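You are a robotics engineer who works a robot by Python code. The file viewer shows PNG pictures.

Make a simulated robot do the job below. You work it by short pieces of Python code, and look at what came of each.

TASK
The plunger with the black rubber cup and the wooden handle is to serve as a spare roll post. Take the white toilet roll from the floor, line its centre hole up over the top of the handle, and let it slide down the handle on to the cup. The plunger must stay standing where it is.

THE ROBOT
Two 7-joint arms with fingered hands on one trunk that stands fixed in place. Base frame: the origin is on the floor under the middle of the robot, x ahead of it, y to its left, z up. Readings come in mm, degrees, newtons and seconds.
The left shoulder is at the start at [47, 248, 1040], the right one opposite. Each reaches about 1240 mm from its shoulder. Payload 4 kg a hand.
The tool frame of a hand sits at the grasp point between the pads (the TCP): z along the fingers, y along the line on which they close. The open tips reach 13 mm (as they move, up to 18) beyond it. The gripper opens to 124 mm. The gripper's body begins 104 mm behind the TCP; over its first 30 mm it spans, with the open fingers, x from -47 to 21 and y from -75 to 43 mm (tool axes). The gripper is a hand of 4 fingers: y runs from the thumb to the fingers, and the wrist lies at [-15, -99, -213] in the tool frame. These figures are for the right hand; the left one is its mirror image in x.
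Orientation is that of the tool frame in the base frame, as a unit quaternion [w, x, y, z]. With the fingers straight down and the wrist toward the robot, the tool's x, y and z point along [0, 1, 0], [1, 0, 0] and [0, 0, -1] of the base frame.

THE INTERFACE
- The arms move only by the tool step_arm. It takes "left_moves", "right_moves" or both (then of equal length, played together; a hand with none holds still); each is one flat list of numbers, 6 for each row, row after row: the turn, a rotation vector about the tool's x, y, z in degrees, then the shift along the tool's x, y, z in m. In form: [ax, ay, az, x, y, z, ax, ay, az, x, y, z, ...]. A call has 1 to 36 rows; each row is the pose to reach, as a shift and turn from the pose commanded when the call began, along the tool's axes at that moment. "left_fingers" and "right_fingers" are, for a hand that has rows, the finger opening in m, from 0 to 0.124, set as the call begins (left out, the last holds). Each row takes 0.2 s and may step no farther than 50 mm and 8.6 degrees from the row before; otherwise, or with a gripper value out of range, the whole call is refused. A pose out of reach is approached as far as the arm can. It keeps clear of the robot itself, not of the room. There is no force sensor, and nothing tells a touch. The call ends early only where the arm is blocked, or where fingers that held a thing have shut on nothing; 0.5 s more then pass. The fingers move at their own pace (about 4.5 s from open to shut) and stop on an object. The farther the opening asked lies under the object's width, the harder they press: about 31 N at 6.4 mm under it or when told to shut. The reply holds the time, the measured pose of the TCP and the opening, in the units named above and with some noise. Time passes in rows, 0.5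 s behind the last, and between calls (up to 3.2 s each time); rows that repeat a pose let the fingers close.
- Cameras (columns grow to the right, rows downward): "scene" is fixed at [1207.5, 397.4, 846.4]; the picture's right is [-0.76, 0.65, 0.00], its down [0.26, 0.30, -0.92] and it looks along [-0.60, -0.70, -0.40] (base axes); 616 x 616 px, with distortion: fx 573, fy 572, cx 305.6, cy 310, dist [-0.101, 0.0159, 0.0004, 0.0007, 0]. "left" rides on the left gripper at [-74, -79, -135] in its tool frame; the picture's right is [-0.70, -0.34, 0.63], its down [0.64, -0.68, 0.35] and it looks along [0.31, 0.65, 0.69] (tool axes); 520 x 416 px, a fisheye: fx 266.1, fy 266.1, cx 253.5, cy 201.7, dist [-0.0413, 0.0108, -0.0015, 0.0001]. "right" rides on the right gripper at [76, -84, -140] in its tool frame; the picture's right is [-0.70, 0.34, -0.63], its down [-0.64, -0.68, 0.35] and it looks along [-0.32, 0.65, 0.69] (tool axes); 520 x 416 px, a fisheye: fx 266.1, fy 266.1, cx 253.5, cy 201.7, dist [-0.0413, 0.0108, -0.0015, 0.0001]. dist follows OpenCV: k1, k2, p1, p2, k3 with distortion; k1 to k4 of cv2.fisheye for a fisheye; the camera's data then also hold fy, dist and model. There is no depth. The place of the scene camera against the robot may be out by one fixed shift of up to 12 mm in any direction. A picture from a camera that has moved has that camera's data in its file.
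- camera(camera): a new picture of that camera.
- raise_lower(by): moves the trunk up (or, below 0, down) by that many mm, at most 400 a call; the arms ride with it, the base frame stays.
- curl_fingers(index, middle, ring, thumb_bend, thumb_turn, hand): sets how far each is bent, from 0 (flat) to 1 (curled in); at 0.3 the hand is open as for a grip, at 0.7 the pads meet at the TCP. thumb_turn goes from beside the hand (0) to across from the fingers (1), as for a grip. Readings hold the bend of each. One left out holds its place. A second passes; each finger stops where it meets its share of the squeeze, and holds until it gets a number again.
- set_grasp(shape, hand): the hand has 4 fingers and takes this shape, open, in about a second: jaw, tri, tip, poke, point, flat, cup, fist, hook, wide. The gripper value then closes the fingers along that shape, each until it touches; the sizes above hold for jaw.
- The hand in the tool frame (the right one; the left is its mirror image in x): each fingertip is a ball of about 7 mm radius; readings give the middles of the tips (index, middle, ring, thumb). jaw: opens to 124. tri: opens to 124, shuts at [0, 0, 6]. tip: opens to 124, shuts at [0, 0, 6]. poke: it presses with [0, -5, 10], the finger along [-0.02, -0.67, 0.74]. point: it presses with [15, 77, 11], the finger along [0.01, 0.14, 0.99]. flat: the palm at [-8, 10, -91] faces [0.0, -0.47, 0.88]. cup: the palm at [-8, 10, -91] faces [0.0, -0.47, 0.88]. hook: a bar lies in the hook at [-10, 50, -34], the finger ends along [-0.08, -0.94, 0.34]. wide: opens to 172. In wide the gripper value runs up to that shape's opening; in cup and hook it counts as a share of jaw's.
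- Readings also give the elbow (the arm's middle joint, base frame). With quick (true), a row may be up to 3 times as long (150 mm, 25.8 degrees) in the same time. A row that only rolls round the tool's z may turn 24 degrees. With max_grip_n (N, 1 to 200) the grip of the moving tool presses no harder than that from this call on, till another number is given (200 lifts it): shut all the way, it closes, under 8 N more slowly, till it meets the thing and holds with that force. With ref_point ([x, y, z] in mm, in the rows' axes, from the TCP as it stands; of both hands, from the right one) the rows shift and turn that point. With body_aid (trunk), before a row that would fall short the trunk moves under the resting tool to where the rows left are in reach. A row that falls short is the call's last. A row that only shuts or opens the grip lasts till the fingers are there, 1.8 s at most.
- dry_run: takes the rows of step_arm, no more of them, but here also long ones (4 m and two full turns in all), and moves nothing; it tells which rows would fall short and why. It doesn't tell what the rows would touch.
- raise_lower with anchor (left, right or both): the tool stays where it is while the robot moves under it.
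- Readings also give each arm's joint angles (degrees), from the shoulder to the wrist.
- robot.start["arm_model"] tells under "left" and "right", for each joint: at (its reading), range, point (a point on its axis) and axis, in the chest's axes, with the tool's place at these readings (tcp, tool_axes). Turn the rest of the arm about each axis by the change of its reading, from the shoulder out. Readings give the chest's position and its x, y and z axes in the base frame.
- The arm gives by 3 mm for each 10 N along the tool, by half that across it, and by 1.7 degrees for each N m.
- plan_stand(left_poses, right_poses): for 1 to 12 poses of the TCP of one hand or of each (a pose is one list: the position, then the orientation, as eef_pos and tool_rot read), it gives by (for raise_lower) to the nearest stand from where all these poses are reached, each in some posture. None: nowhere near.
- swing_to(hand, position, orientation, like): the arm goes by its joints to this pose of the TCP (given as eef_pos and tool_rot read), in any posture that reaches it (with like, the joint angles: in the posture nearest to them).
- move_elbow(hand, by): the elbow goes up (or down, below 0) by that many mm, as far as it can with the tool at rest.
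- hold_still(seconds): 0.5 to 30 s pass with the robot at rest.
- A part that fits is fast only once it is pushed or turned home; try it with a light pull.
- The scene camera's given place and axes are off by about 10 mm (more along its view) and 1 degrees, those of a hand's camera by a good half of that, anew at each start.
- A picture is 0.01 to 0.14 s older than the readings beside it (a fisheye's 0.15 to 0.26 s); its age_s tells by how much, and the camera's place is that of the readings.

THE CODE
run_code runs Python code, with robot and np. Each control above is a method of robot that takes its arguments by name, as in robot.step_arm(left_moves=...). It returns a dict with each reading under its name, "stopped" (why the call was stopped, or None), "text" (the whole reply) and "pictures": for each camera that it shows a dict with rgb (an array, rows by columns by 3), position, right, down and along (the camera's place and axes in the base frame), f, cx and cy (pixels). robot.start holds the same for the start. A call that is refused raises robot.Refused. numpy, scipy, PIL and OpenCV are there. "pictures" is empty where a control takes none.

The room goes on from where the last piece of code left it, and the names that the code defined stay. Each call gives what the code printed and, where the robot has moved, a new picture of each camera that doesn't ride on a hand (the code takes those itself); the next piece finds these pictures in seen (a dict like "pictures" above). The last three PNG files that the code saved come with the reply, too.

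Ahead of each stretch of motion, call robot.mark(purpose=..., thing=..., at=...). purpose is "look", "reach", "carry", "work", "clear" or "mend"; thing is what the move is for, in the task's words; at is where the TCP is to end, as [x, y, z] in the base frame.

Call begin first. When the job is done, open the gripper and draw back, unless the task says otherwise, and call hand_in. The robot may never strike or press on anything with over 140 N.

Request:
begin()

```text
The code runs in /workdir/runs/start0.
clock: 0.0
left_eef_pos: [898.1, 142.2, 664.5]
left_tool_rot: [-0.001, 0.707, 0.707, 0.0]
left_grip_width: 123.5
left_shape: jaw
left_bend: [0.3, 0.3, 0.3, 0.3, 0.98]
left_fingertips: [[-8.0, 69.4, 5.6], [8.8, 68.6, 4.8], [26.0, 69.7, -0.2], [-0.7, -69.1, 1.0]]
left_joint angles: [53.2, 16.9, -31.1, 88.2, 17.6, -84.6, 29.2]
left_elbow: [412.3, 380.8, 695.0]
right_eef_pos: [611.8, -509.0, 723.6]
right_tool_rot: [0.0, 0.707, 0.707, -0.001]
right_grip_width: 123.8
right_shape: jaw
right_bend: [0.3, 0.3, 0.3, 0.3, 0.98]
right_fingertips: [[8.3, 69.0, 5.0], [-9.1, 69.1, 4.7], [-25.5, 69.6, -0.2], [-0.4, -69.7, 0.9]]
right_joint angles: [15.6, 80.9, -11.8, 122.6, -124.2, 59.6, -139.6]
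right_elbow: [89.1, -760.4, 951.8]
trunk travel left (down, up): [-205.0, 273.0]
chest position: [11.6, -3.1, 1044.4]
chest axes: [[0.9832, 0.0001, -0.1825], [0.0004, 1.0, 0.0029], [0.1825, -0.0029, 0.9832]]
at 0 s; pictures: scene
```

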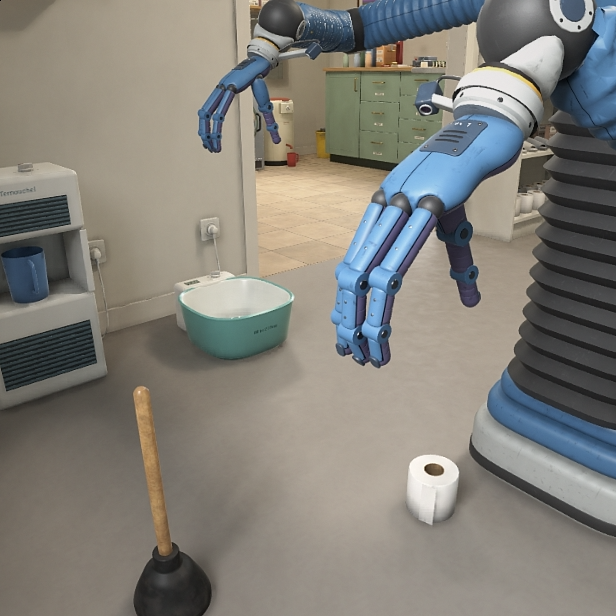

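```python
import json, cv2
from PIL import Image
print(robot.start.keys())
print(robot.start['arm_model'])
P={}
for c in ['scene','left','right']:
    r=robot.camera(camera=c)
    p=r['pictures'][c]; P[c]=p
    print(c,{k:v for k,v in p.items() if k!='rgb'})
    Image.fromarray(p['rgb']).resize((p['rgb'].shape[1]*2,p['rgb'].shape[0]*2),Image.LANCZOS).save(f'{c}0.png')
print(r['text'])
```

```text
dict_keys(['stopped', 'text', 'clock', 'left_eef_pos', 'left_tool_rot', 'left_grip_width', 'left_shape', 'left_bend', 'left_fingertips', 'left_joint angles', 'left_elbow', 'right_eef_pos', 'right_tool_rot', 'right_grip_width', 'right_shape', 'right_bend', 'right_fingertips', 'right_joint angles', 'right_elbow', 'trunk travel left (down, up)', 'chest position', 'chest axes', 'pictures', 'arm_model'])
{'left': {'at': [53.2, 16.89, -31.11, 88.19, 17.58, -84.58, 29.19], 'range': [[-66.0, 170.0], [-23.0, 147.0], [-147.0, 147.0], [2.0, 144.0], [-164.0, 164.0], [-115.0, 115.0], [-172.0, 172.0]], 'point': [[34.8, 165.8, 0.8], [34.9, 251.1, 0.6], [154.8, 296.1, -88.4], [457.8, 383.1, -274.1], [585.6, 319.9, -206.2], [799.1, 162.1, -16.4], [839.8, 161.8, -53.3]], 'axis': [[-0.0005, -1.0, 0.0029], [0.5953, 0.002, 0.8035], [-0.769, -0.2885, 0.5704], [-0.1081, -0.8208, -0.5609], [-0.6539, 0.4836, -0.5818], [-0.3292, -0.8743, -0.3568], [-0.7399, 0.0041, 0.6727]], 'slides': [False, False, False, False, False, False, False], 'tcp': [936.1, 146.0, -207.3], 'tool_axes': [[0.0013, 1.0, -0.0046], [0.9825, -0.0004, 0.1861], [0.1861, -0.0048, -0.9825]]}, 'right': {'at': [15.64, 80.92, -11.8, 122.62, -124.19, 59.62, -139.58], 'range': [[-66.0, 170.0], [-23.0, 147.0], [-147.0, 147.0], [2.0, 144.0], [-164.0, 164.0], [-115.0, 115.0], [-172.0, 172.0]], 'point': [[34.7, -159.7, 1.8], [34.6, -245.0, 2.0],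 [41.3, -399.1, -21.2], [93.3, -757.6, -72.7], [239.6, -701.4, -53.9], [506.2, -518.8, -7.4], [546.8, -519.0, -44.4]], 'axis': [[-0.0005, -1.0, 0.0029], [-0.9617, -0.0003, -0.2741], [0.0427, -0.9879, -0.1489], [-0.0683, -0.1516, 0.9861], [0.8165, 0.5594, 0.1426], [-0.4358, 0.7592, -0.4834], [0.7396, -0.0039, -0.673]], 'slides': [False, False, False, False, False, False, False], 'tcp': [643.1, -504.9, -198.6], 'tool_axes': [[0.0008, 1.0, -0.005], [0.9826, 0.0001, 0.1856], [0.1856, -0.005, -0.9826]]}}
scene {'position': array([1207.5,  397.4,  846.4]), 'right': array([-0.7584,  0.6517,  0.    ]), 'down': array([ 0.2601,  0.3026, -0.9169]), 'along': array([-0.5976, -0.6954, -0.399 ]), 'f': 573.0, 'cx': 305.6, 'cy': 310.0, 'fy': 572.0, 'dist': array([-0.101 ,  0.0159,  0.0004,  0.0007,  0.    ]), 'model': 'radial', 'age_s': 0.082}
left {'position': array([818.9,  67. , 797.2]), 'right': array([-0.3383, -0.6956, -0.6337]), 'down': array([-0.6828,  0.6449, -0.3434]), 'along': array([ 0.6476,  0.3165, -0.6932]), 'f': 266.1, 'cx': 253.5, 'cy': 201.7, 'fy': 266.1, 'dist': array([-0.0413,  0.0108, -0.0015,  0.0001]), 'model': 'fisheye', 'age_s': 0.211}
right {'position': array([ 528.4, -433.8,  863.7]), 'right': array([ 0.3373, -0.6977,  0.632 ]), 'down': array([-0.6839, -0.643 , -0.3448]), 'along': array([ 0.647 , -0.3159, -0.6939]), 'f': 266.1, 'cx': 253.5, 'cy': 201.7, 'fy': 266.1, 'dist': array([-0.0413,  0.0108, -0.0015,  0.0001]), 'model': 'fisheye', 'age_s': 0.167}
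taken
at 0 s; pictures: scene0.png, left0.png, right0.png
```

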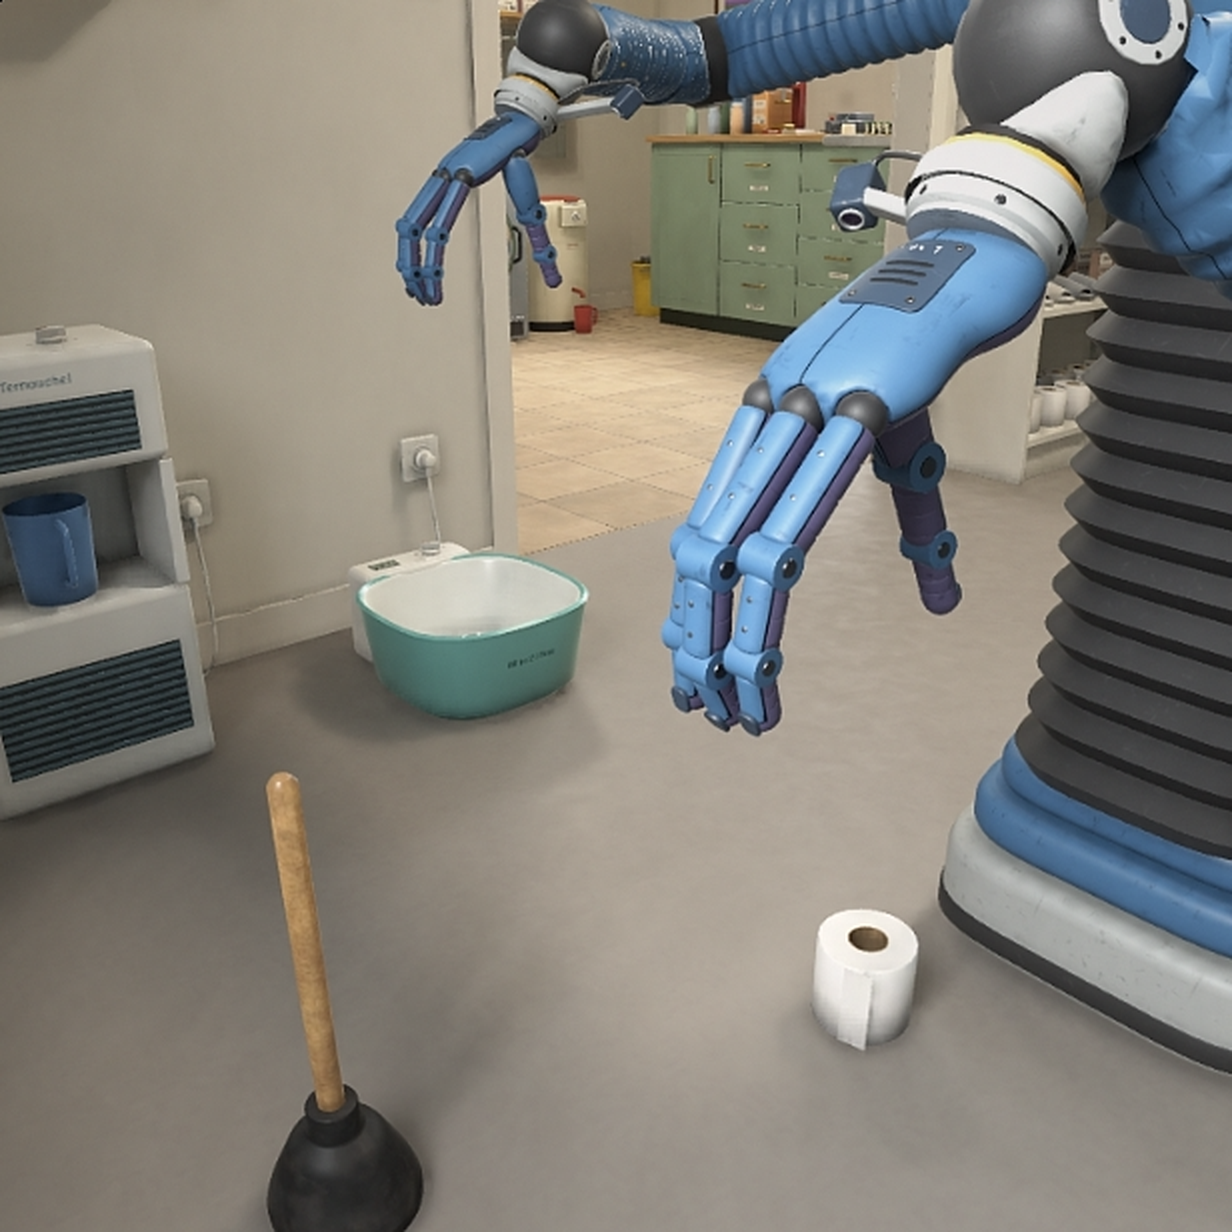

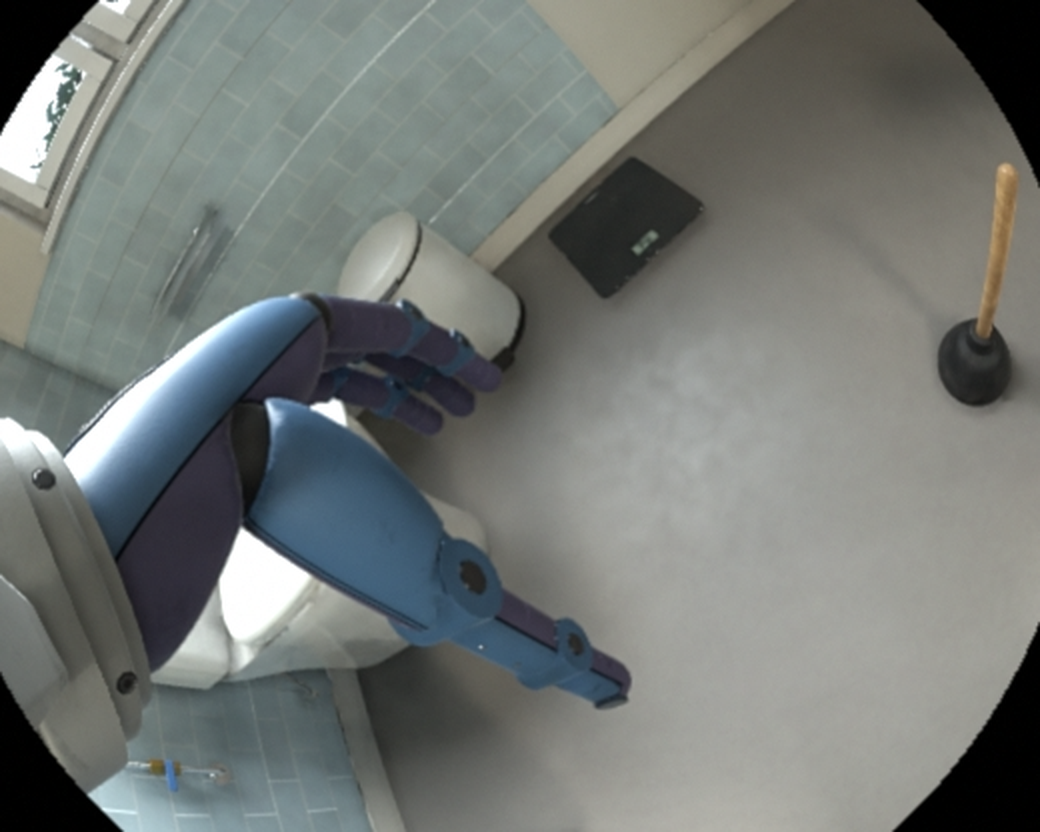

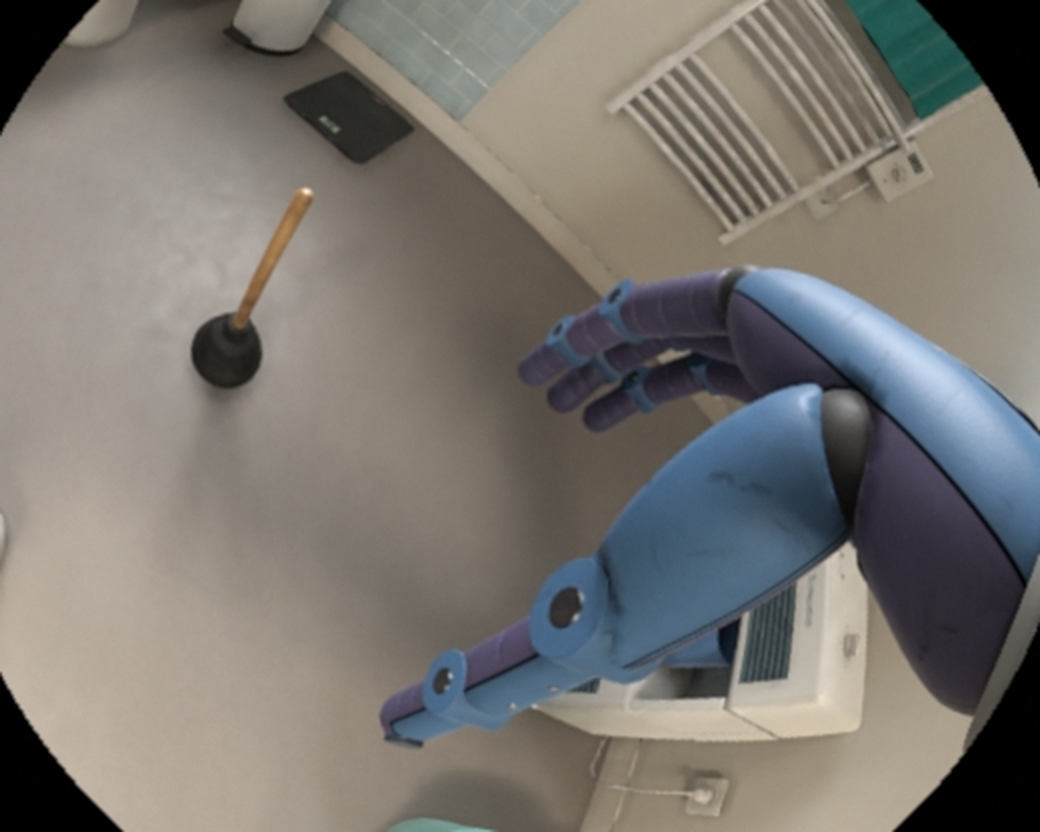

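```python
from scipy.spatial.transform import Rotation as Rot
from scipy.optimize import least_squares
def Kof(p): return np.array([[p['f'],0,p['cx']],[0,p['fy'],p['cy']],[0,0,1.]])
def Rof(p):
    M=np.array([p['right'],p['down'],p['along']],float).T
    u,s,vt=np.linalg.svd(M); return u@vt
def ray(p,uv):
    uv=np.array(uv,float).reshape(-1,1,2)
    if p['model']=='fisheye':
        x=(uv[:,0,0]-p['cx'])/p['f']; y=(uv[:,0,1]-p['cy'])/p['fy']
        td=np.hypot(x,y); t=td.copy(); k=p['dist']
        for i in range(20): t=td/(1+k[0]*t**2+k[1]*t**4+k[2]*t**6+k[3]*t**8)
        d=np.stack([np.sin(t)*x/np.maximum(td,1e-9),np.sin(t)*y/np.maximum(td,1e-9),np.cos(t)],1)
    else:
        n=cv2.undistortPointsIter(uv,Kof(p),np.array(p['dist']),None,None,(3,50,1e-9))[:,0]
        d=np.c_[n,np.ones(len(n))]; d/=np.linalg.norm(d,axis=1)[:,None]
    return (d@Rof(p).T).squeeze()
def proj(p,X):
    X=np.array(X,float).reshape(-1,3); c=(X-p['position'])@Rof(p)
    if p['model']=='fisheye':
        r=np.hypot(c[:,0],c[:,1]); t=np.arctan2(r,c[:,2]); k=p['dist']
        td=t*(1+k[0]*t**2+k[1]*t**4+k[2]*t**6+k[3]*t**8)
        o=np.c_[p['cx']+p['f']*td*c[:,0]/np.maximum(r,1e-9),p['cy']+p['fy']*td*c[:,1]/np.maximum(r,1e-9)]
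    else:
        o=cv2.projectPoints(c,np.zeros(3),np.zeros(3),Kof(p),np.array(p['dist']))[0][:,0]
    return o.squeeze()
def onz(p,uv,z):
    d=ray(p,uv); return p['position']+d*(z-p['position'][2])/d[2]
def tri(obs):
    A=np.zeros((3,3));b=np.zeros(3)
    for p,uv in obs:
        d=ray(p,uv); M=np.eye(3)-np.outer(d,d); A+=M; b+=M@p['position']
    X=np.linalg.solve(A,b)
    return X,[np.round(proj(p,X)-np.array(uv),1) for p,uv in obs]
def crop(p,box,s,name,grid=10):
    x0,y0,x1,y1=box
    im=cv2.resize(p['rgb'][y0:y1,x0:x1],None,fx=s,fy=s,interpolation=cv2.INTER_CUBIC).copy()
    if grid:
        for x in range((x0//grid+1)*grid,x1,grid):
            X=int((x-x0+.5)*s); cv2.line(im,(X,0),(X,8),(255,0,0),1); cv2.putText(im,str(x),(X-12,20),0,.35,(255,0,0),1)
        for y in range((y0//grid+1)*grid,y1,grid):
            Y=int((y-y0+.5)*s); cv2.line(im,(0,Y),(8,Y),(255,0,0),1); cv2.putText(im,str(y),(10,Y+4),0,.35,(255,0,0),1)
    if name: Image.fromarray(im).save(name)
    return im
h=lambda u,v:((u+.5)/2-.5,(v+.5)/2-.5)
print('top',tri([(P['scene'],h(283,786)),(P['left'],h(1007,175)),(P['right'],h(304,196))]))
print('neck',tri([(P['scene'],h(331,1102)),(P['left'],h(983,332)),(P['right'],h(239,323))]))
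print('base',onz(P['left'],h(974,364),10),onz(P['right'],h(226,352),10))
for z in (90,100,110): print(z,onz(P['scene'],h(868,938),z),onz(P['scene'],h(816,940),z),onz(P['scene'],h(918,942),z))
print(onz(P['scene'],h(862,1046),0))
crop(P['scene'],(390,440,480,540),10,'a.png')
crop(P['scene'],(110,370,230,616),5,'b.png')
```

```text
top (array([ 957.2777719 , -274.59721706,  424.0246252 ]), [array([-14.4,   2.8]), array([7.6, 2.1]), array([-5.2, -2.9])])
neck (array([ 956.99301058, -279.03771032,  117.95782522]), [array([-13.3,   2.8]), array([5.4, 3.2]), array([-3.4, -2.4])])
base [ 976.9079714  -275.56297631   10.        ] [ 959.61342819 -293.49768035   10.        ]
90 [ 405.52021106 -135.81343126   90.        ] [ 447.67517927 -169.05318053   90.        ] [372.54081013 -97.81769911  90.        ]
100 [ 416.12279949 -128.76407337  100.        ] [ 457.72045718 -161.56437592  100.        ] [383.57940333 -91.27066449 100.        ]
110 [ 426.72538792 -121.71471547  110.        ] [ 467.76573508 -154.07557131  110.        ] [394.61799653 -84.72362986 110.        ]
[450.26823313 -96.9249944    0.        ]
at 0 s; pictures: a.png, b.png
```

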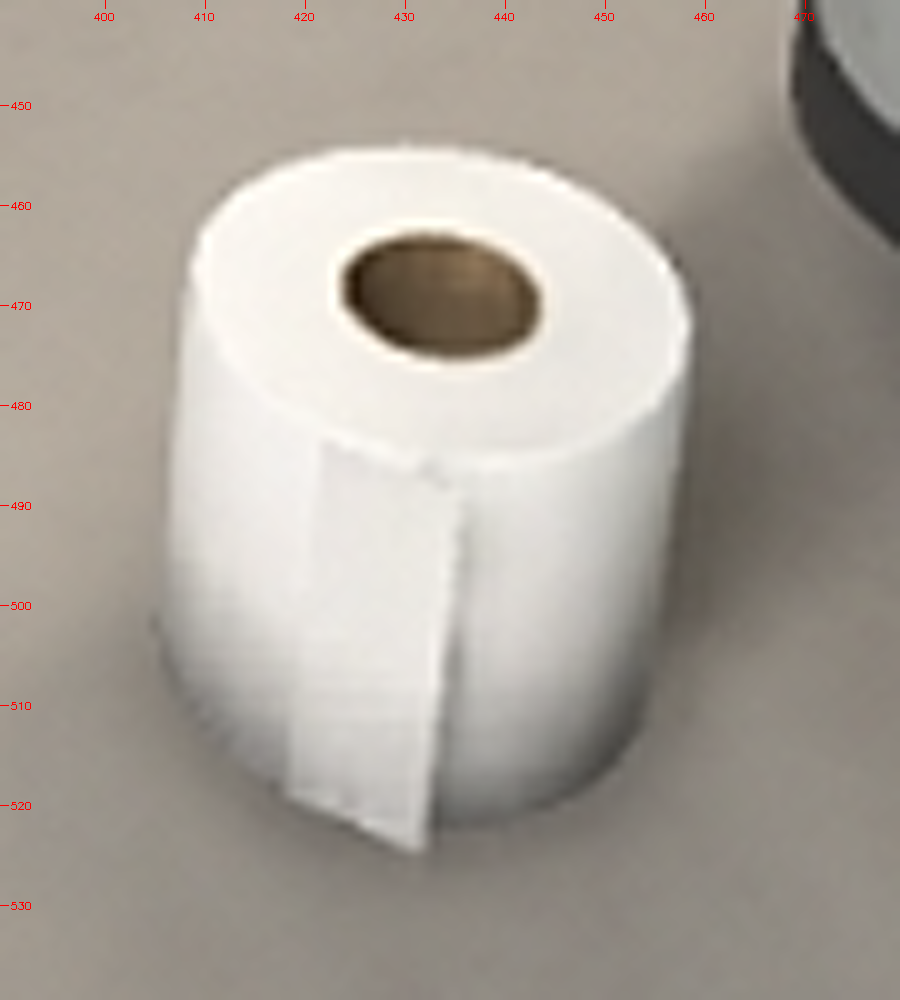

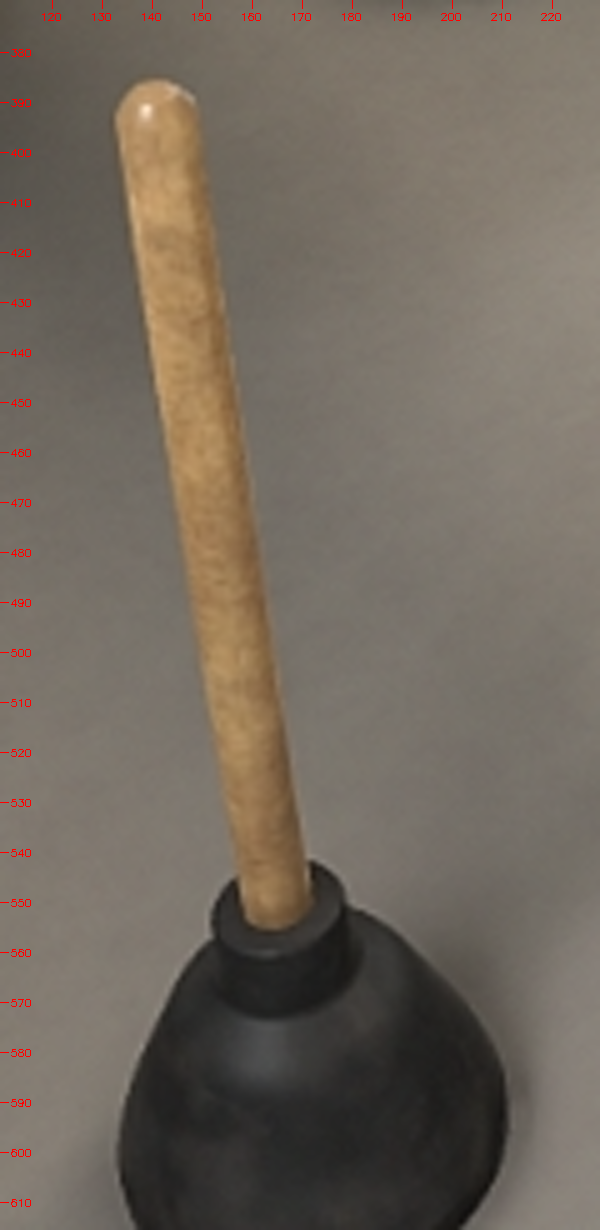

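```python
np.set_printoptions(precision=2,suppress=True,linewidth=150)
def qR(q): return Rot.from_quat([q[1],q[2],q[3],q[0]]).as_matrix()
def Rq(R):
    q=Rot.from_matrix(R).as_quat(); return [float(q[3]),float(q[0]),float(q[1]),float(q[2])]
def tips(r,hand): return np.array(r[hand+'_eef_pos'])+np.array(r[hand+'_fingertips'])@qR(r[hand+'_tool_rot']).T
S=robot.start
def over(p,box,s,pts,name,rad=7):
    im=crop(p,box,s,None)
    for X in pts:
        uv=proj(p,X); d=np.linalg.norm(X-p['position'])
        c=(int((uv[0]-box[0]+.5)*s),int((uv[1]-box[1]+.5)*s))
        cv2.circle(im,c,int(rad/d*p['f']*s),(0,255,0),1); cv2.circle(im,c,1,(0,255,0),1)
    if name: Image.fromarray(im).save(name)
    return im
a=over(P['scene'],(320,260,500,380),6,tips(S,'left'),None)
b=over(P['scene'],(190,100,298,170),10,tips(S,'right'),None)
Image.fromarray(np.vstack([a,b])).save('a.png')
over(P['left'],(170,140,340,370),5,tips(S,'left'),'b.png')
over(P['right'],(170,140,340,390),5,tips(S,'right'),'c.png')
print(r.keys())
```

```text
dict_keys(['stopped', 'text', 'taken', 'pictures'])
at 0 s; pictures: a.png, b.png, c.png
```

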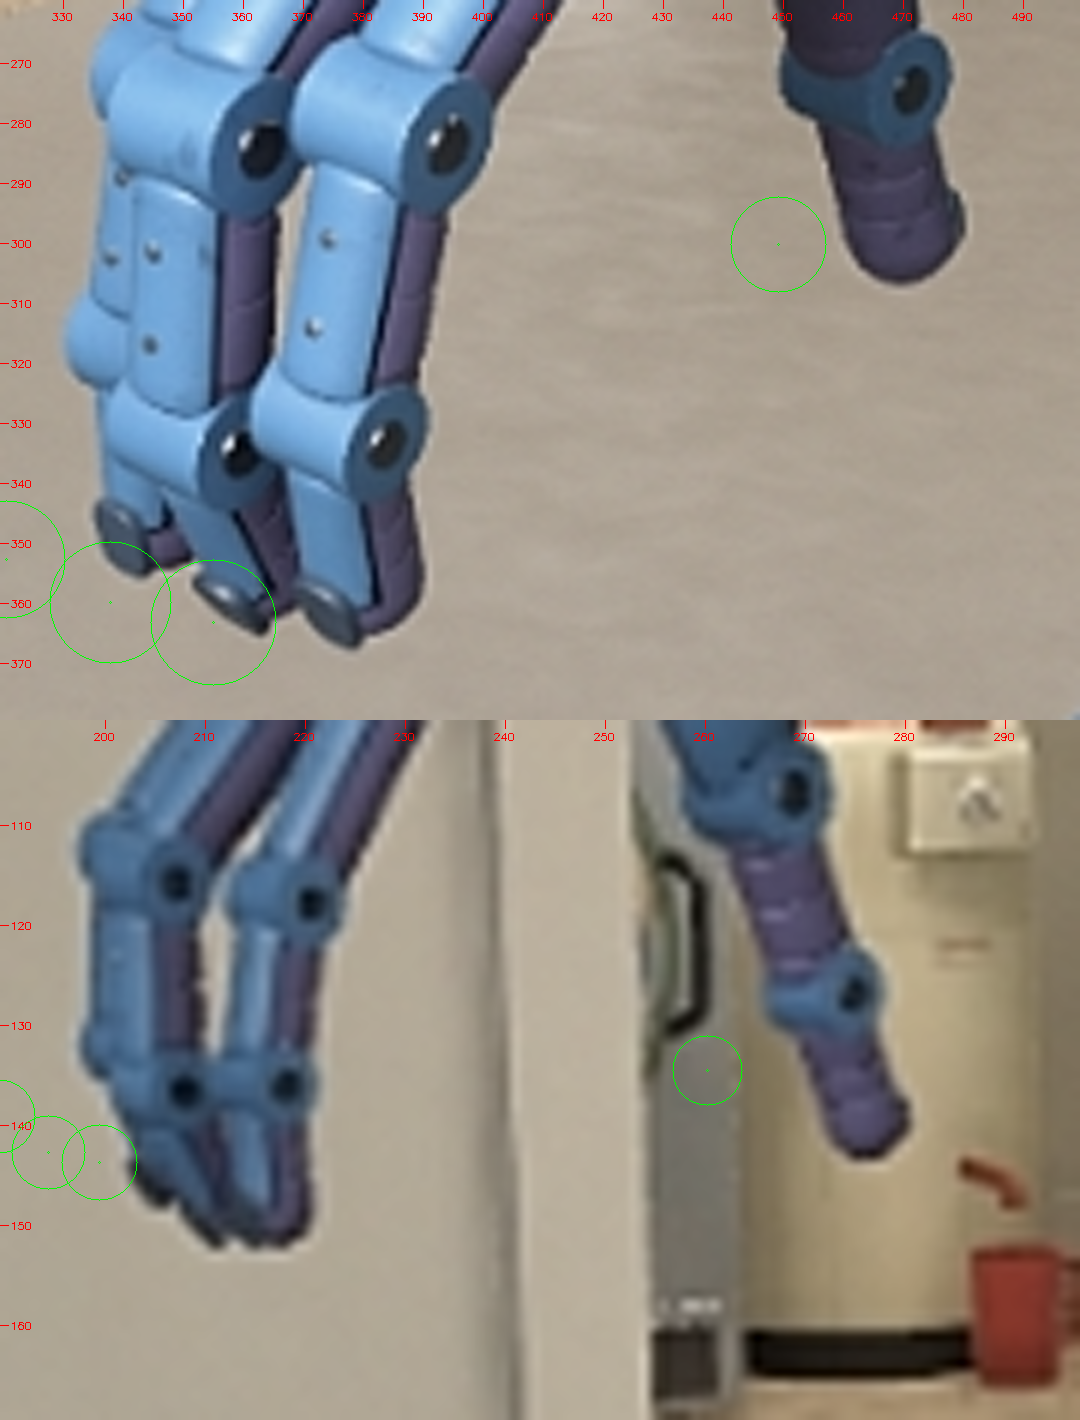

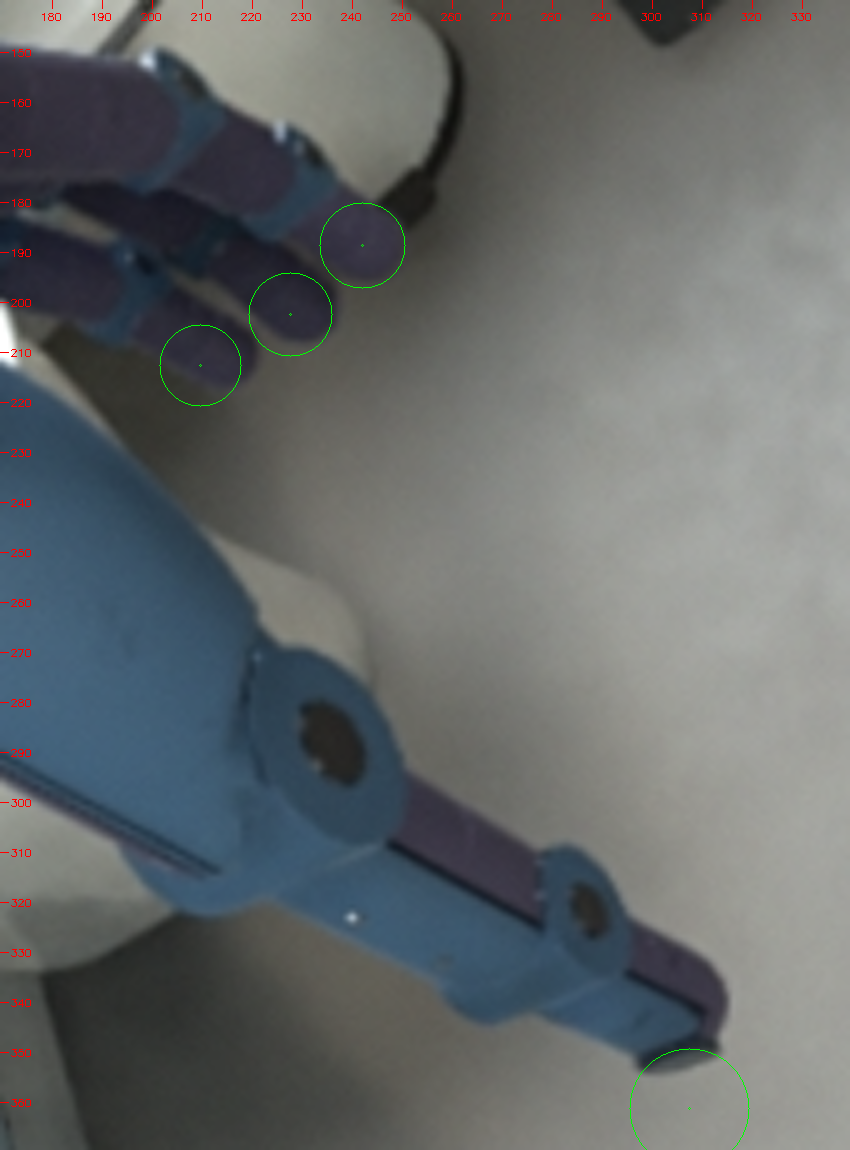

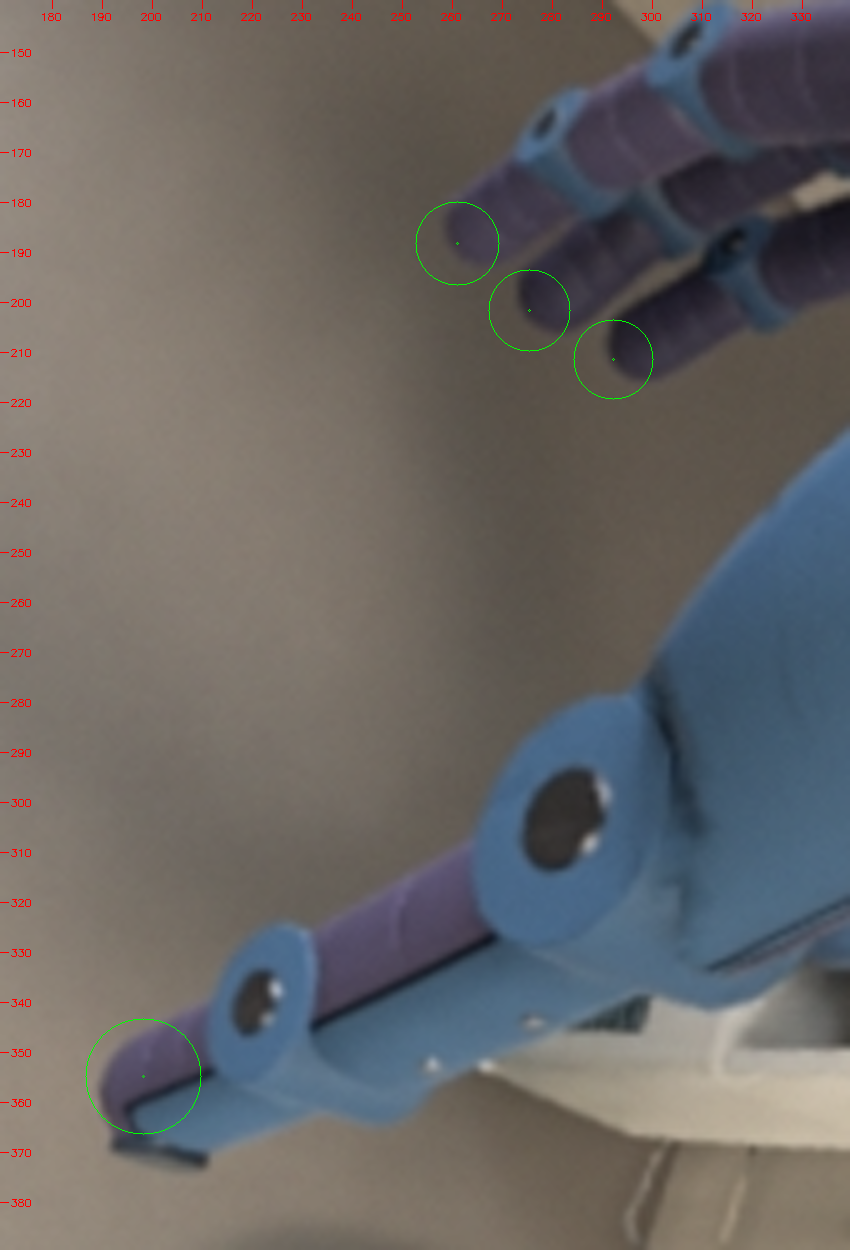

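```python
def snap(c,n=4):
    ps=[robot.camera(camera=c)['pictures'][c] for i in range(n)]
    p=dict(ps[-1]); p['rgb']=np.mean([q['rgb'].astype(float) for q in ps],0).round().astype(np.uint8)
    for k in ['position','right','down','along']: p[k]=np.mean([q[k] for q in ps],0)
    p['name']=c
    return p
P0={c:snap(c) for c in ['scene','left','right']}
for c in P0: print(P0[c]['position'],P0[c]['along'])
a=np.hstack([crop(P0['left'],(265,70,365,160),6,None),crop(P0['right'],(125,10,225,100),6,None)])
Image.fromarray(a).save('a.png')
a=np.hstack([crop(P0['left'],(450,70,520,210),8,None),crop(P0['right'],(90,70,170,210),8,None)])
Image.fromarray(a).save('b.png')
a=np.hstack([crop(P0['scene'],(0,150,120,290),5,None),crop(P0['right'],(320,276,450,416),5,None)])
Image.fromarray(a).save('c.png')
```

```text
[1207.5  397.4  846.4] [-0.6 -0.7 -0.4]
[818.9  67.  797.2] [ 0.65  0.32 -0.69]
[ 528.4 -433.8  863.7] [ 0.65 -0.32 -0.69]
at 0 s; pictures: a.png, b.png, c.png
```

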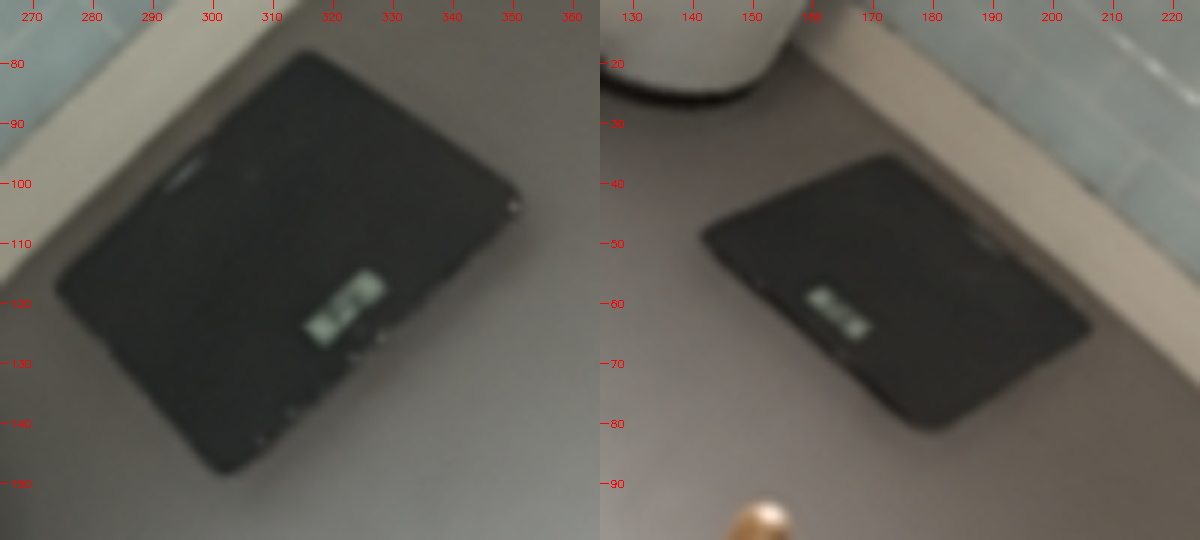

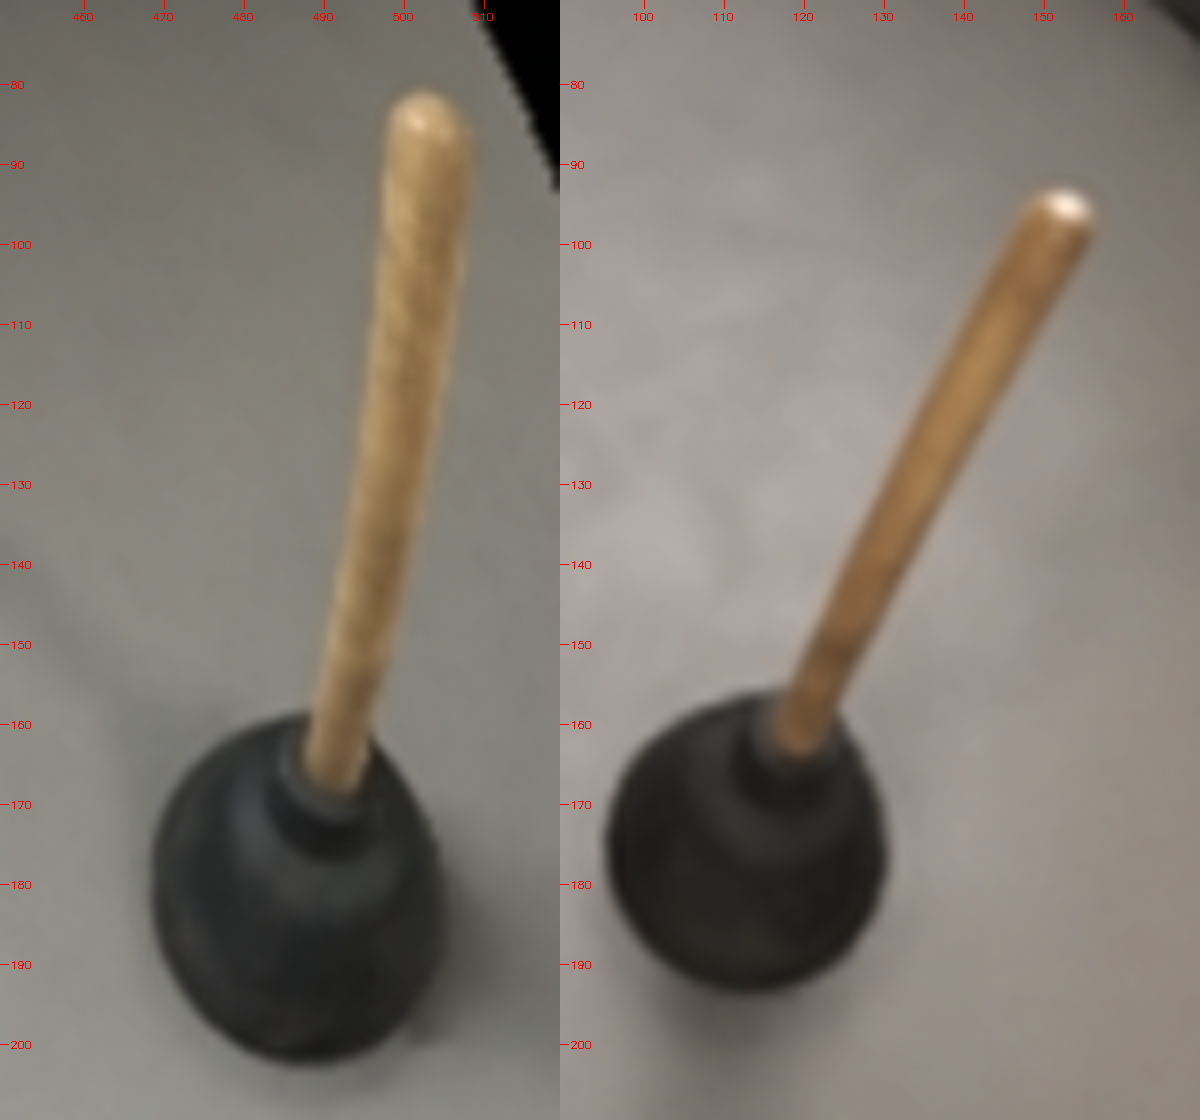

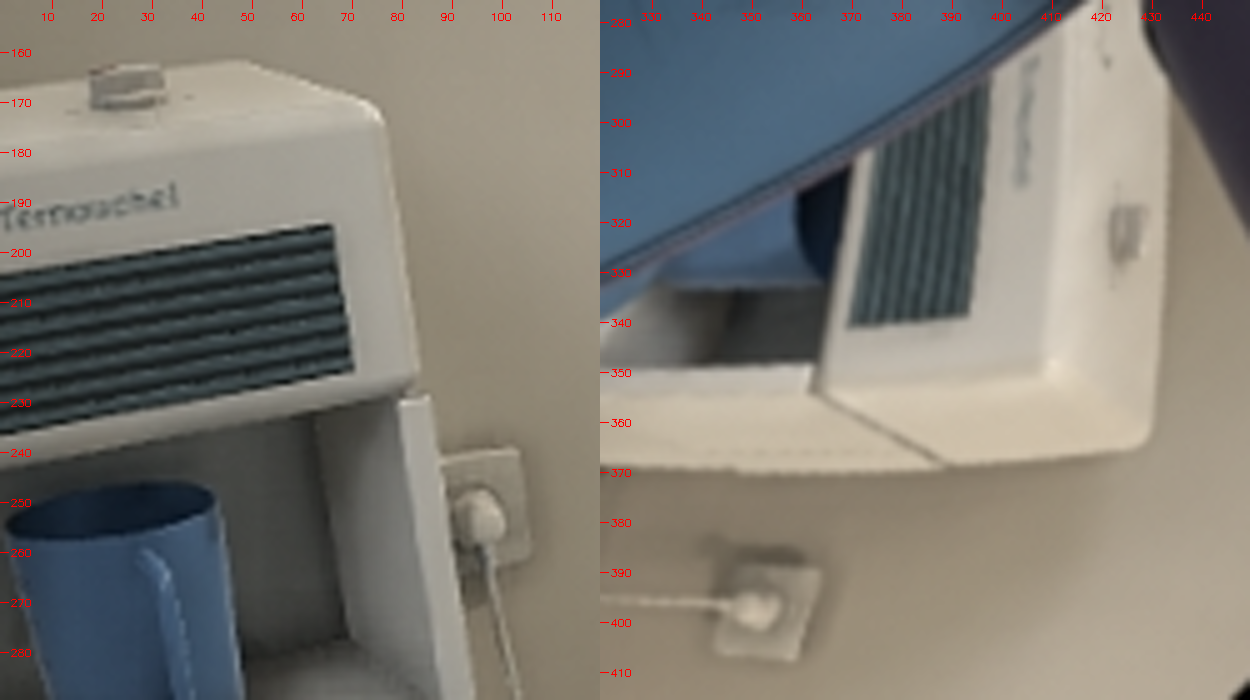

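```python
CAM=['scene','left','right']
def corr(p,x=None):
    x=CAL if x is None else x
    d=x[6*CAM.index(p['name']):][:6]
    R=Rof(p); q=dict(p)
    q['position']=p['position']+R@d[3:]
    R2=R@Rot.from_rotvec(np.radians(d[:3])).as_matrix()
    q['right'],q['down'],q['along']=R2.T
    return q
known=[]  # (pic, X, uv, sigma)
tl,tr=tips(S,'left'),tips(S,'right')
for X,uv,s in [(tl[3],(469.5,297.5),1.5),(tl[2],(380,354.5),2.5),(tl[1],(362,352),3),(tr[3],(276,139.3),.8),(tr[0],(216.7,148.2),.8)]: known.append((P0['scene'],X,uv,s))
for X,uv in zip(tl,[(243.3,188.8),(230,201),(214.3,210.3),(304.5,340.5)]): known.append((P0['left'],X,uv,2))
for X,uv in zip(tr,[(265.8,185.3),(280.3,199),(298.3,208.8),(200.5,358)]): known.append((P0['right'],X,uv,2))
s_,l_,r_=P0['scene'],P0['left'],P0['right']
LM={'top':[(s_,(141.3,394)),(l_,(503,87.5)),(r_,(152,97.7))],
'neck':[(s_,(165.4,551)),(l_,(491.2,165.6)),(r_,(119.8,161.5))],
'disp':[(l_,(322,120.8)),(r_,(164.4,61.6))],
'sc1':[(l_,(273.3,117.3)),(r_,(172.3,34.7))],
'sc2':[(l_,(315.6,77.3)),(r_,(207,64))],
'g1':[(s_,(66.3,194.3)),(r_,(393.5,338.8))],
'g2':[(s_,(70.5,223.7)),(r_,(369,341))],
'knob':[(s_,(25,166.5)),(r_,(424.8,322))],
'sock':[(s_,(103.5,239)),(r_,(359,407.7))]}
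PRI=np.array([.7,.7,.7,9,9,13]+[.45,.45,.45,4,4,6]*2)
def BA(verbose=True):
    global CAL,LX
    names=list(LM)
    x0=np.r_[np.zeros(18),np.concatenate([tri(LM[n])[0] for n in names])]
    def f(x):
        res=[x[:18]/PRI]
        for p,X,uv,s in known: res.append((proj(corr(p,x),X)-uv)/s)
        Xs={n:x[18+3*i:21+3*i] for i,n in enumerate(names)}
        for n in names:
            for p,uv in LM[n]: res.append((proj(corr(p,x),Xs[n])-uv)/.7)
        res.append((Xs['top']-Xs['neck'])[:2]/1.5)
        return np.concatenate(res)
    o=least_squares(f,x0); CAL=o.x[:18]; sd=np.sqrt(np.diag(np.linalg.inv(o.jac.T@o.jac)))
    LX={n:o.x[18+3*i:21+3*i] for i,n in enumerate(names)}
    print('cost',o.cost,len(o.fun)-len(x0)); print(CAL.reshape(3,6)); print(sd[:18].reshape(3,6))
    for i,n in enumerate(names): print(n,LX[n],sd[18+3*i:21+3*i],[tuple(np.round(proj(corr(p),LX[n])-uv,1).tolist()) for p,uv in LM[n]])
    if verbose:
        for p,X,uv,s in known: print(p['name'],proj(corr(p),X)-uv,end='; ')
BA()
sc=corr(P0['scene'])
print()
for z in (90,100,110): print(z,onz(sc,(433.7,469.1),z),np.linalg.norm(onz(sc,(408.8,466.5),z)-onz(sc,(458.7,472),z)),np.linalg.norm(onz(sc,(423.6,468),z)-onz(sc,(443.8,470),z)))
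print(onz(sc,(436,522),0),onz(sc,(448,518),0),onz(sc,(410,512),0))
print('handle d',np.linalg.norm(onz(sc,(132.8,395),LX['top'][2])-onz(sc,(149.8,393),LX['top'][2])),'neck d',np.linalg.norm(onz(sc,(152,554),LX['neck'][2])-onz(sc,(178.7,549),LX['neck'][2])))
```

```text
cost 14.834670672567322 41
[[  0.67  -1.04   0.1  -10.46   8.56 -10.86]
 [ -0.01   0.35   0.14  -2.01   1.56 -19.06]
 [  0.22  -0.51   0.64  -1.45   2.73   5.76]]
[[0.16 0.17 0.21 2.29 1.86 4.62]
 [0.26 0.26 0.21 1.18 1.39 2.09]
 [0.34 0.22 0.18 1.09 1.5  1.9 ]]
top [ 961.52 -286.66  422.  ] [2.05 2.86 2.11] [(-0.3, -0.1), (0.3, -0.1), (-0.3, 0.3)]
neck [ 961.21 -287.46  117.85] [2.54 3.16 4.27] [(0.2, 0.2), (-0.1, -0.1), (0.1, -0.4)]
disp [1585.57  -24.93   44.34] [15.84  4.52 15.39] [(0.0, 0.0), (0.0, -0.0)]
sc1 [1817.14  117.09   52.49] [26.12  6.38 19.96] [(0.0, 0.1), (0.1, -0.1)]
sc2 [1823.58 -167.05   48.67] [22.17  5.72 17.1 ] [(0.0, 0.1), (0.1, -0.0)]
g1 [  771.67 -1121.14   561.78] [2.58 8.35 3.33] [(-0.2, -0.3), (-0.4, 0.1)]
g2 [  772.8  -1119.86   483.07] [2.73 8.65 3.83] [(-0.1, -0.1), (-0.2, 0.1)]
knob [  842.07 -1206.83   632.13] [2.56 9.11 3.29] [(0.2, 0.4), (0.6, -0.1)]
sock [  583.75 -1421.09   342.2 ] [ 5.72 17.4   6.86] [(-0.2, -0.2), (-0.3, 0.1)]
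scene [-0.54 -0.7 ]; scene [-0.24  1.28]; scene [0.59 1.12]; scene [ 0.22 -0.09]; scene [0.25 0.18]; left [ 0.18 -1.  ]; left [ 0.29 -0.47]; left [-0.73 -0.22]; left [-0.32  1.81]; right [-0.52  0.17]; right [-0.19  0.01]; right [-1.    0.15]; right [ 1.76 -0.02]; 
90 [ 425.45 -159.5    90.  ] 101.05216740390625 40.92747576544137
100 [ 436.06 -152.06  100.  ] 99.70997525739246 40.38387004217722
110 [ 446.67 -144.62  110.  ] 98.36778311087859 39.840264318913086
[ 460.28 -115.11    0.  ] [ 432.76 -106.04    0.  ] [ 477.8  -169.42    0.  ]
handle d 23.817963916224134 neck d 43.831503706688665
at 0 s; pictures: none, as the robot has not moved
```

```python
AM=S['arm_model']
def fk(q,hand='right',chest=None):
    m=AM[hand]; chest=chest or (np.array(S['chest position']),np.array(S['chest axes']).T)
    R=np.eye(3);t=np.zeros(3);pts=[]
    for i in range(7):
        p=np.array(m['point'][i]);a=np.array(m['axis'][i]);a/=np.linalg.norm(a)
        pts.append(R@p+t)
        Ri=Rot.from_rotvec(a*np.radians(q[i]-m['at'][i])).as_matrix()
        t=t+R@(p-Ri@p);R=R@Ri
    c,C=chest
    return c+C@(R@np.array(m['tcp'])+t),C@R@np.array(m['tool_axes']).T,np.array(pts)@C.T+c
def ori(th,ps):
    th,ps=np.radians([th,ps]); f=np.array([np.cos(ps),np.sin(ps),0]);u=np.array([0,0,1.])
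    z=f*np.cos(th)-u*np.sin(th);x=f*np.sin(th)+u*np.cos(th)
    return np.array([x,np.cross(z,x),z]).T
def ik(p,R,q0,hand='right',chest=None,w=.05):
    rg=np.array(AM[hand]['range'])
    def f(q):
        pp,RR,_=fk(q,hand,chest)
        return np.r_[pp-p,Rot.from_matrix(RR@R.T).as_rotvec()*300,w*(q-q0)]
    o=least_squares(f,np.clip(q0,rg[:,0]+1,rg[:,1]-1),bounds=(rg[:,0],rg[:,1]))
    return o.x,np.linalg.norm(o.fun[:6])
q0=np.array(S['right_joint angles']); print(fk(q0))
ROLL=np.array([430.5,-155.5]); PL=np.array([961.4,-287.])
for th in (30,40,50):
  for ps in (0,30,60,90):
    for ps2 in (0,):
        po=[[*ROLL,60]+Rq(ori(th,ps)),[*PL,530]+Rq(ori(th,ps2)),[*PL,210]+Rq(ori(th,ps2))]
        po=[[float(v) for v in p] for p in po]
        print(th,ps,ps2,robot.plan_stand(right_poses=po)['text'].replace('\n',' | '),'||',robot.plan_stand(right_poses=po[:1])['text'].replace('\n',' | '))
```

```text
(array([ 607.39, -507.42,  729.82]), array([[ 0.,  1.,  0.],
       [ 1., -0., -0.],
       [-0.,  0., -1.]]), array([[  45.98, -162.8 , 1039.37],
       [  45.89, -248.1 , 1039.34],
       [  48.17, -402.13, 1014.81],
       [  89.72, -760.45,  953.49],
       [ 237.03, -704.33,  945.34],
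       [ 507.76, -521.92,  942.79],
       [ 540.91, -522.  ,  898.99]]))
30 0 0 by: None || by: None
30 30 0 by: None || by: None
30 60 0 by: -200.0 || by: -100.0
30 90 0 by: -200.0 || by: -200.0
40 0 0 by: None || by: None
40 30 0 by: None || by: None
40 60 0 by: None || by: None
40 90 0 by: -200.0 || by: -100.0
50 0 0 by: None || by: None
50 30 0 by: None || by: None
50 60 0 by: None || by: None
50 90 0 by: -200.0 || by: -100.0
at 0 s; pictures: scene
```

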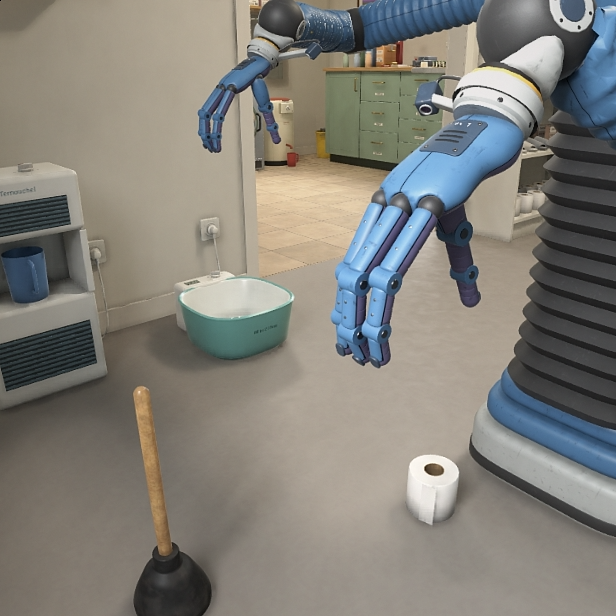

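```python
def ps_(poses): return robot.plan_stand(right_poses=[[float(v) for v in p]+Rq(R) for p,R in poses])['text'][4:]
for th in (25,35,45):
    print('th',th,'roll',[(ps,ps_([([*ROLL,60],ori(th,ps))])) for ps in (75,90,105,120,135)])
    for z in (210,260,320): print('   pl',z,[(ps,ps_([([*PL,z],ori(th,ps))])) for ps in (15,30,45,60)])
C=np.array(S['chest axes']).T
for dz in (-120,-200):
  ch=(np.array(S['chest position'])+[0,0,dz],C)
  for th,ps in ((35,110),(45,110)):
    R0=qR(S['right_tool_rot']);p0=np.array(S['right_eef_pos'])+[0,0,dz];q=q0.copy()
    print(dz,th,ps)
    for p1,R1 in [(np.r_[ROLL,60],ori(th,ps)),(np.r_[PL,530],ori(th,35)),(np.r_[PL,230],ori(th,35))]:
        rv=Rot.from_matrix(R0.T@R1).as_rotvec()
        for s in np.linspace(0,1,15)[1:]:
            q,e=ik(p0+(p1-p0)*s,R0@Rot.from_rotvec(rv*s).as_matrix(),q,chest=ch)
        print('  ',np.degrees(np.linalg.norm(rv)).round(),q,round(e,1),fk(q,chest=ch)[2][[3,5]].ravel())
        p0,R0=p1,R1
```

```text
th 25 roll [(75, '-200.0'), (90, '-200.0'), (105, '-200.0'), (120, '-200.0'), (135, '-200.0')]
   pl 210 [(15, '-200.0'), (30, '-200.0'), (45, '-200.0'), (60, '-200.0')]
   pl 260 [(15, 'None'), (30, '-200.0'), (45, '-200.0'), (60, '-200.0')]
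   pl 320 [(15, '-200.0'), (30, '-200.0'), (45, '-200.0'), (60, '-200.0')]
th 35 roll [(75, '-100.0'), (90, '-100.0'), (105, '-200.0'), (120, '-200.0'), (135, '-200.0')]
   pl 210 [(15, '-200.0'), (30, '-200.0'), (45, '-200.0'), (60, '-200.0')]
   pl 260 [(15, '-200.0'), (30, '-200.0'), (45, '-200.0'), (60, '-200.0')]
   pl 320 [(15, '-200.0'), (30, '-200.0'), (45, '-200.0'), (60, '-200.0')]
th 45 roll [(75, '-100.0'), (90, '-100.0'), (105, '-100.0'), (120, '-100.0'), (135, '-200.0')]
   pl 210 [(15, '-200.0'), (30, '-200.0'), (45, '-200.0'), (60, '-200.0')]
   pl 260 [(15, '-200.0'), (30, '-200.0'), (45, '-200.0'), (60, '-200.0')]
   pl 320 [(15, '-200.0'), (30, '-200.0'), (45, '-200.0'), (60, '-200.0')]
-120 35 110
   58.0 [  52.99   40.25 -120.33   75.37 -125.23  -33.42 -118.55] 0.0 [ 315.47 -560.19  600.35  400.1  -361.54  170.07]
   75.0 [ 107.38   38.25 -135.04   89.14    8.53  -45.4  -172.  ] 0.0 [ 470.2  -549.93  946.34  754.48 -310.97  640.01]
   0.0 [  78.04   25.17 -130.39   56.03  -12.28  -39.15 -152.05] 0.0 [ 483.63 -444.3   715.02  754.49 -310.97  340.04]
-120 45 110
   49.0 [  48.05   44.25 -109.22   81.89 -120.7   -18.97 -134.46] 0.0 [ 279.37 -586.38  598.6   392.6  -340.96  200.21]
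   75.0 [ 114.74   31.02 -147.     88.59   19.02  -42.19 -172.  ] 14.9 [ 494.97 -499.24 1003.78  765.78 -300.63  658.85]
   0.0 [  84.75   20.97 -142.58   57.51    5.91  -36.07 -161.08] 0.0 [ 513.75 -413.69  759.48  772.42 -298.41  370.18]
-200 35 110
   58.0 [  29.41   51.87  -77.43   97.92  -90.      2.16 -172.  ] 57.5 [ 167.92 -635.23  512.16  381.8  -322.16  215.5 ]
   75.0 [  92.9    48.79 -101.74   93.49 -164.     50.46  -23.23] 1.7 [ 411.37 -615.92  784.71  755.36 -311.02  641.62]
   0.0 [  94.55   21.07 -147.     67.77 -164.     41.45   20.2 ] 54.2 [ 532.86 -416.68  759.91  780.96 -275.43  372.27]
-200 45 110
   49.0 [  50.22   51.21 -106.23   94.54 -110.67  -12.41 -145.77] 0.2 [ 264.79 -631.58  562.13  392.52 -340.88  200.27]
   75.0 [ 120.9    33.08 -147.     93.16   20.07  -43.02 -172.  ] 33.6 [ 474.64 -515.41  968.16  758.74 -301.27  643.82]
   0.0 [  93.57   24.54 -144.03   68.9     9.74  -39.15 -164.77] 0.0 [ 521.18 -444.73  753.88  772.42 -298.41  370.17]
at 0 s; pictures: scene
```

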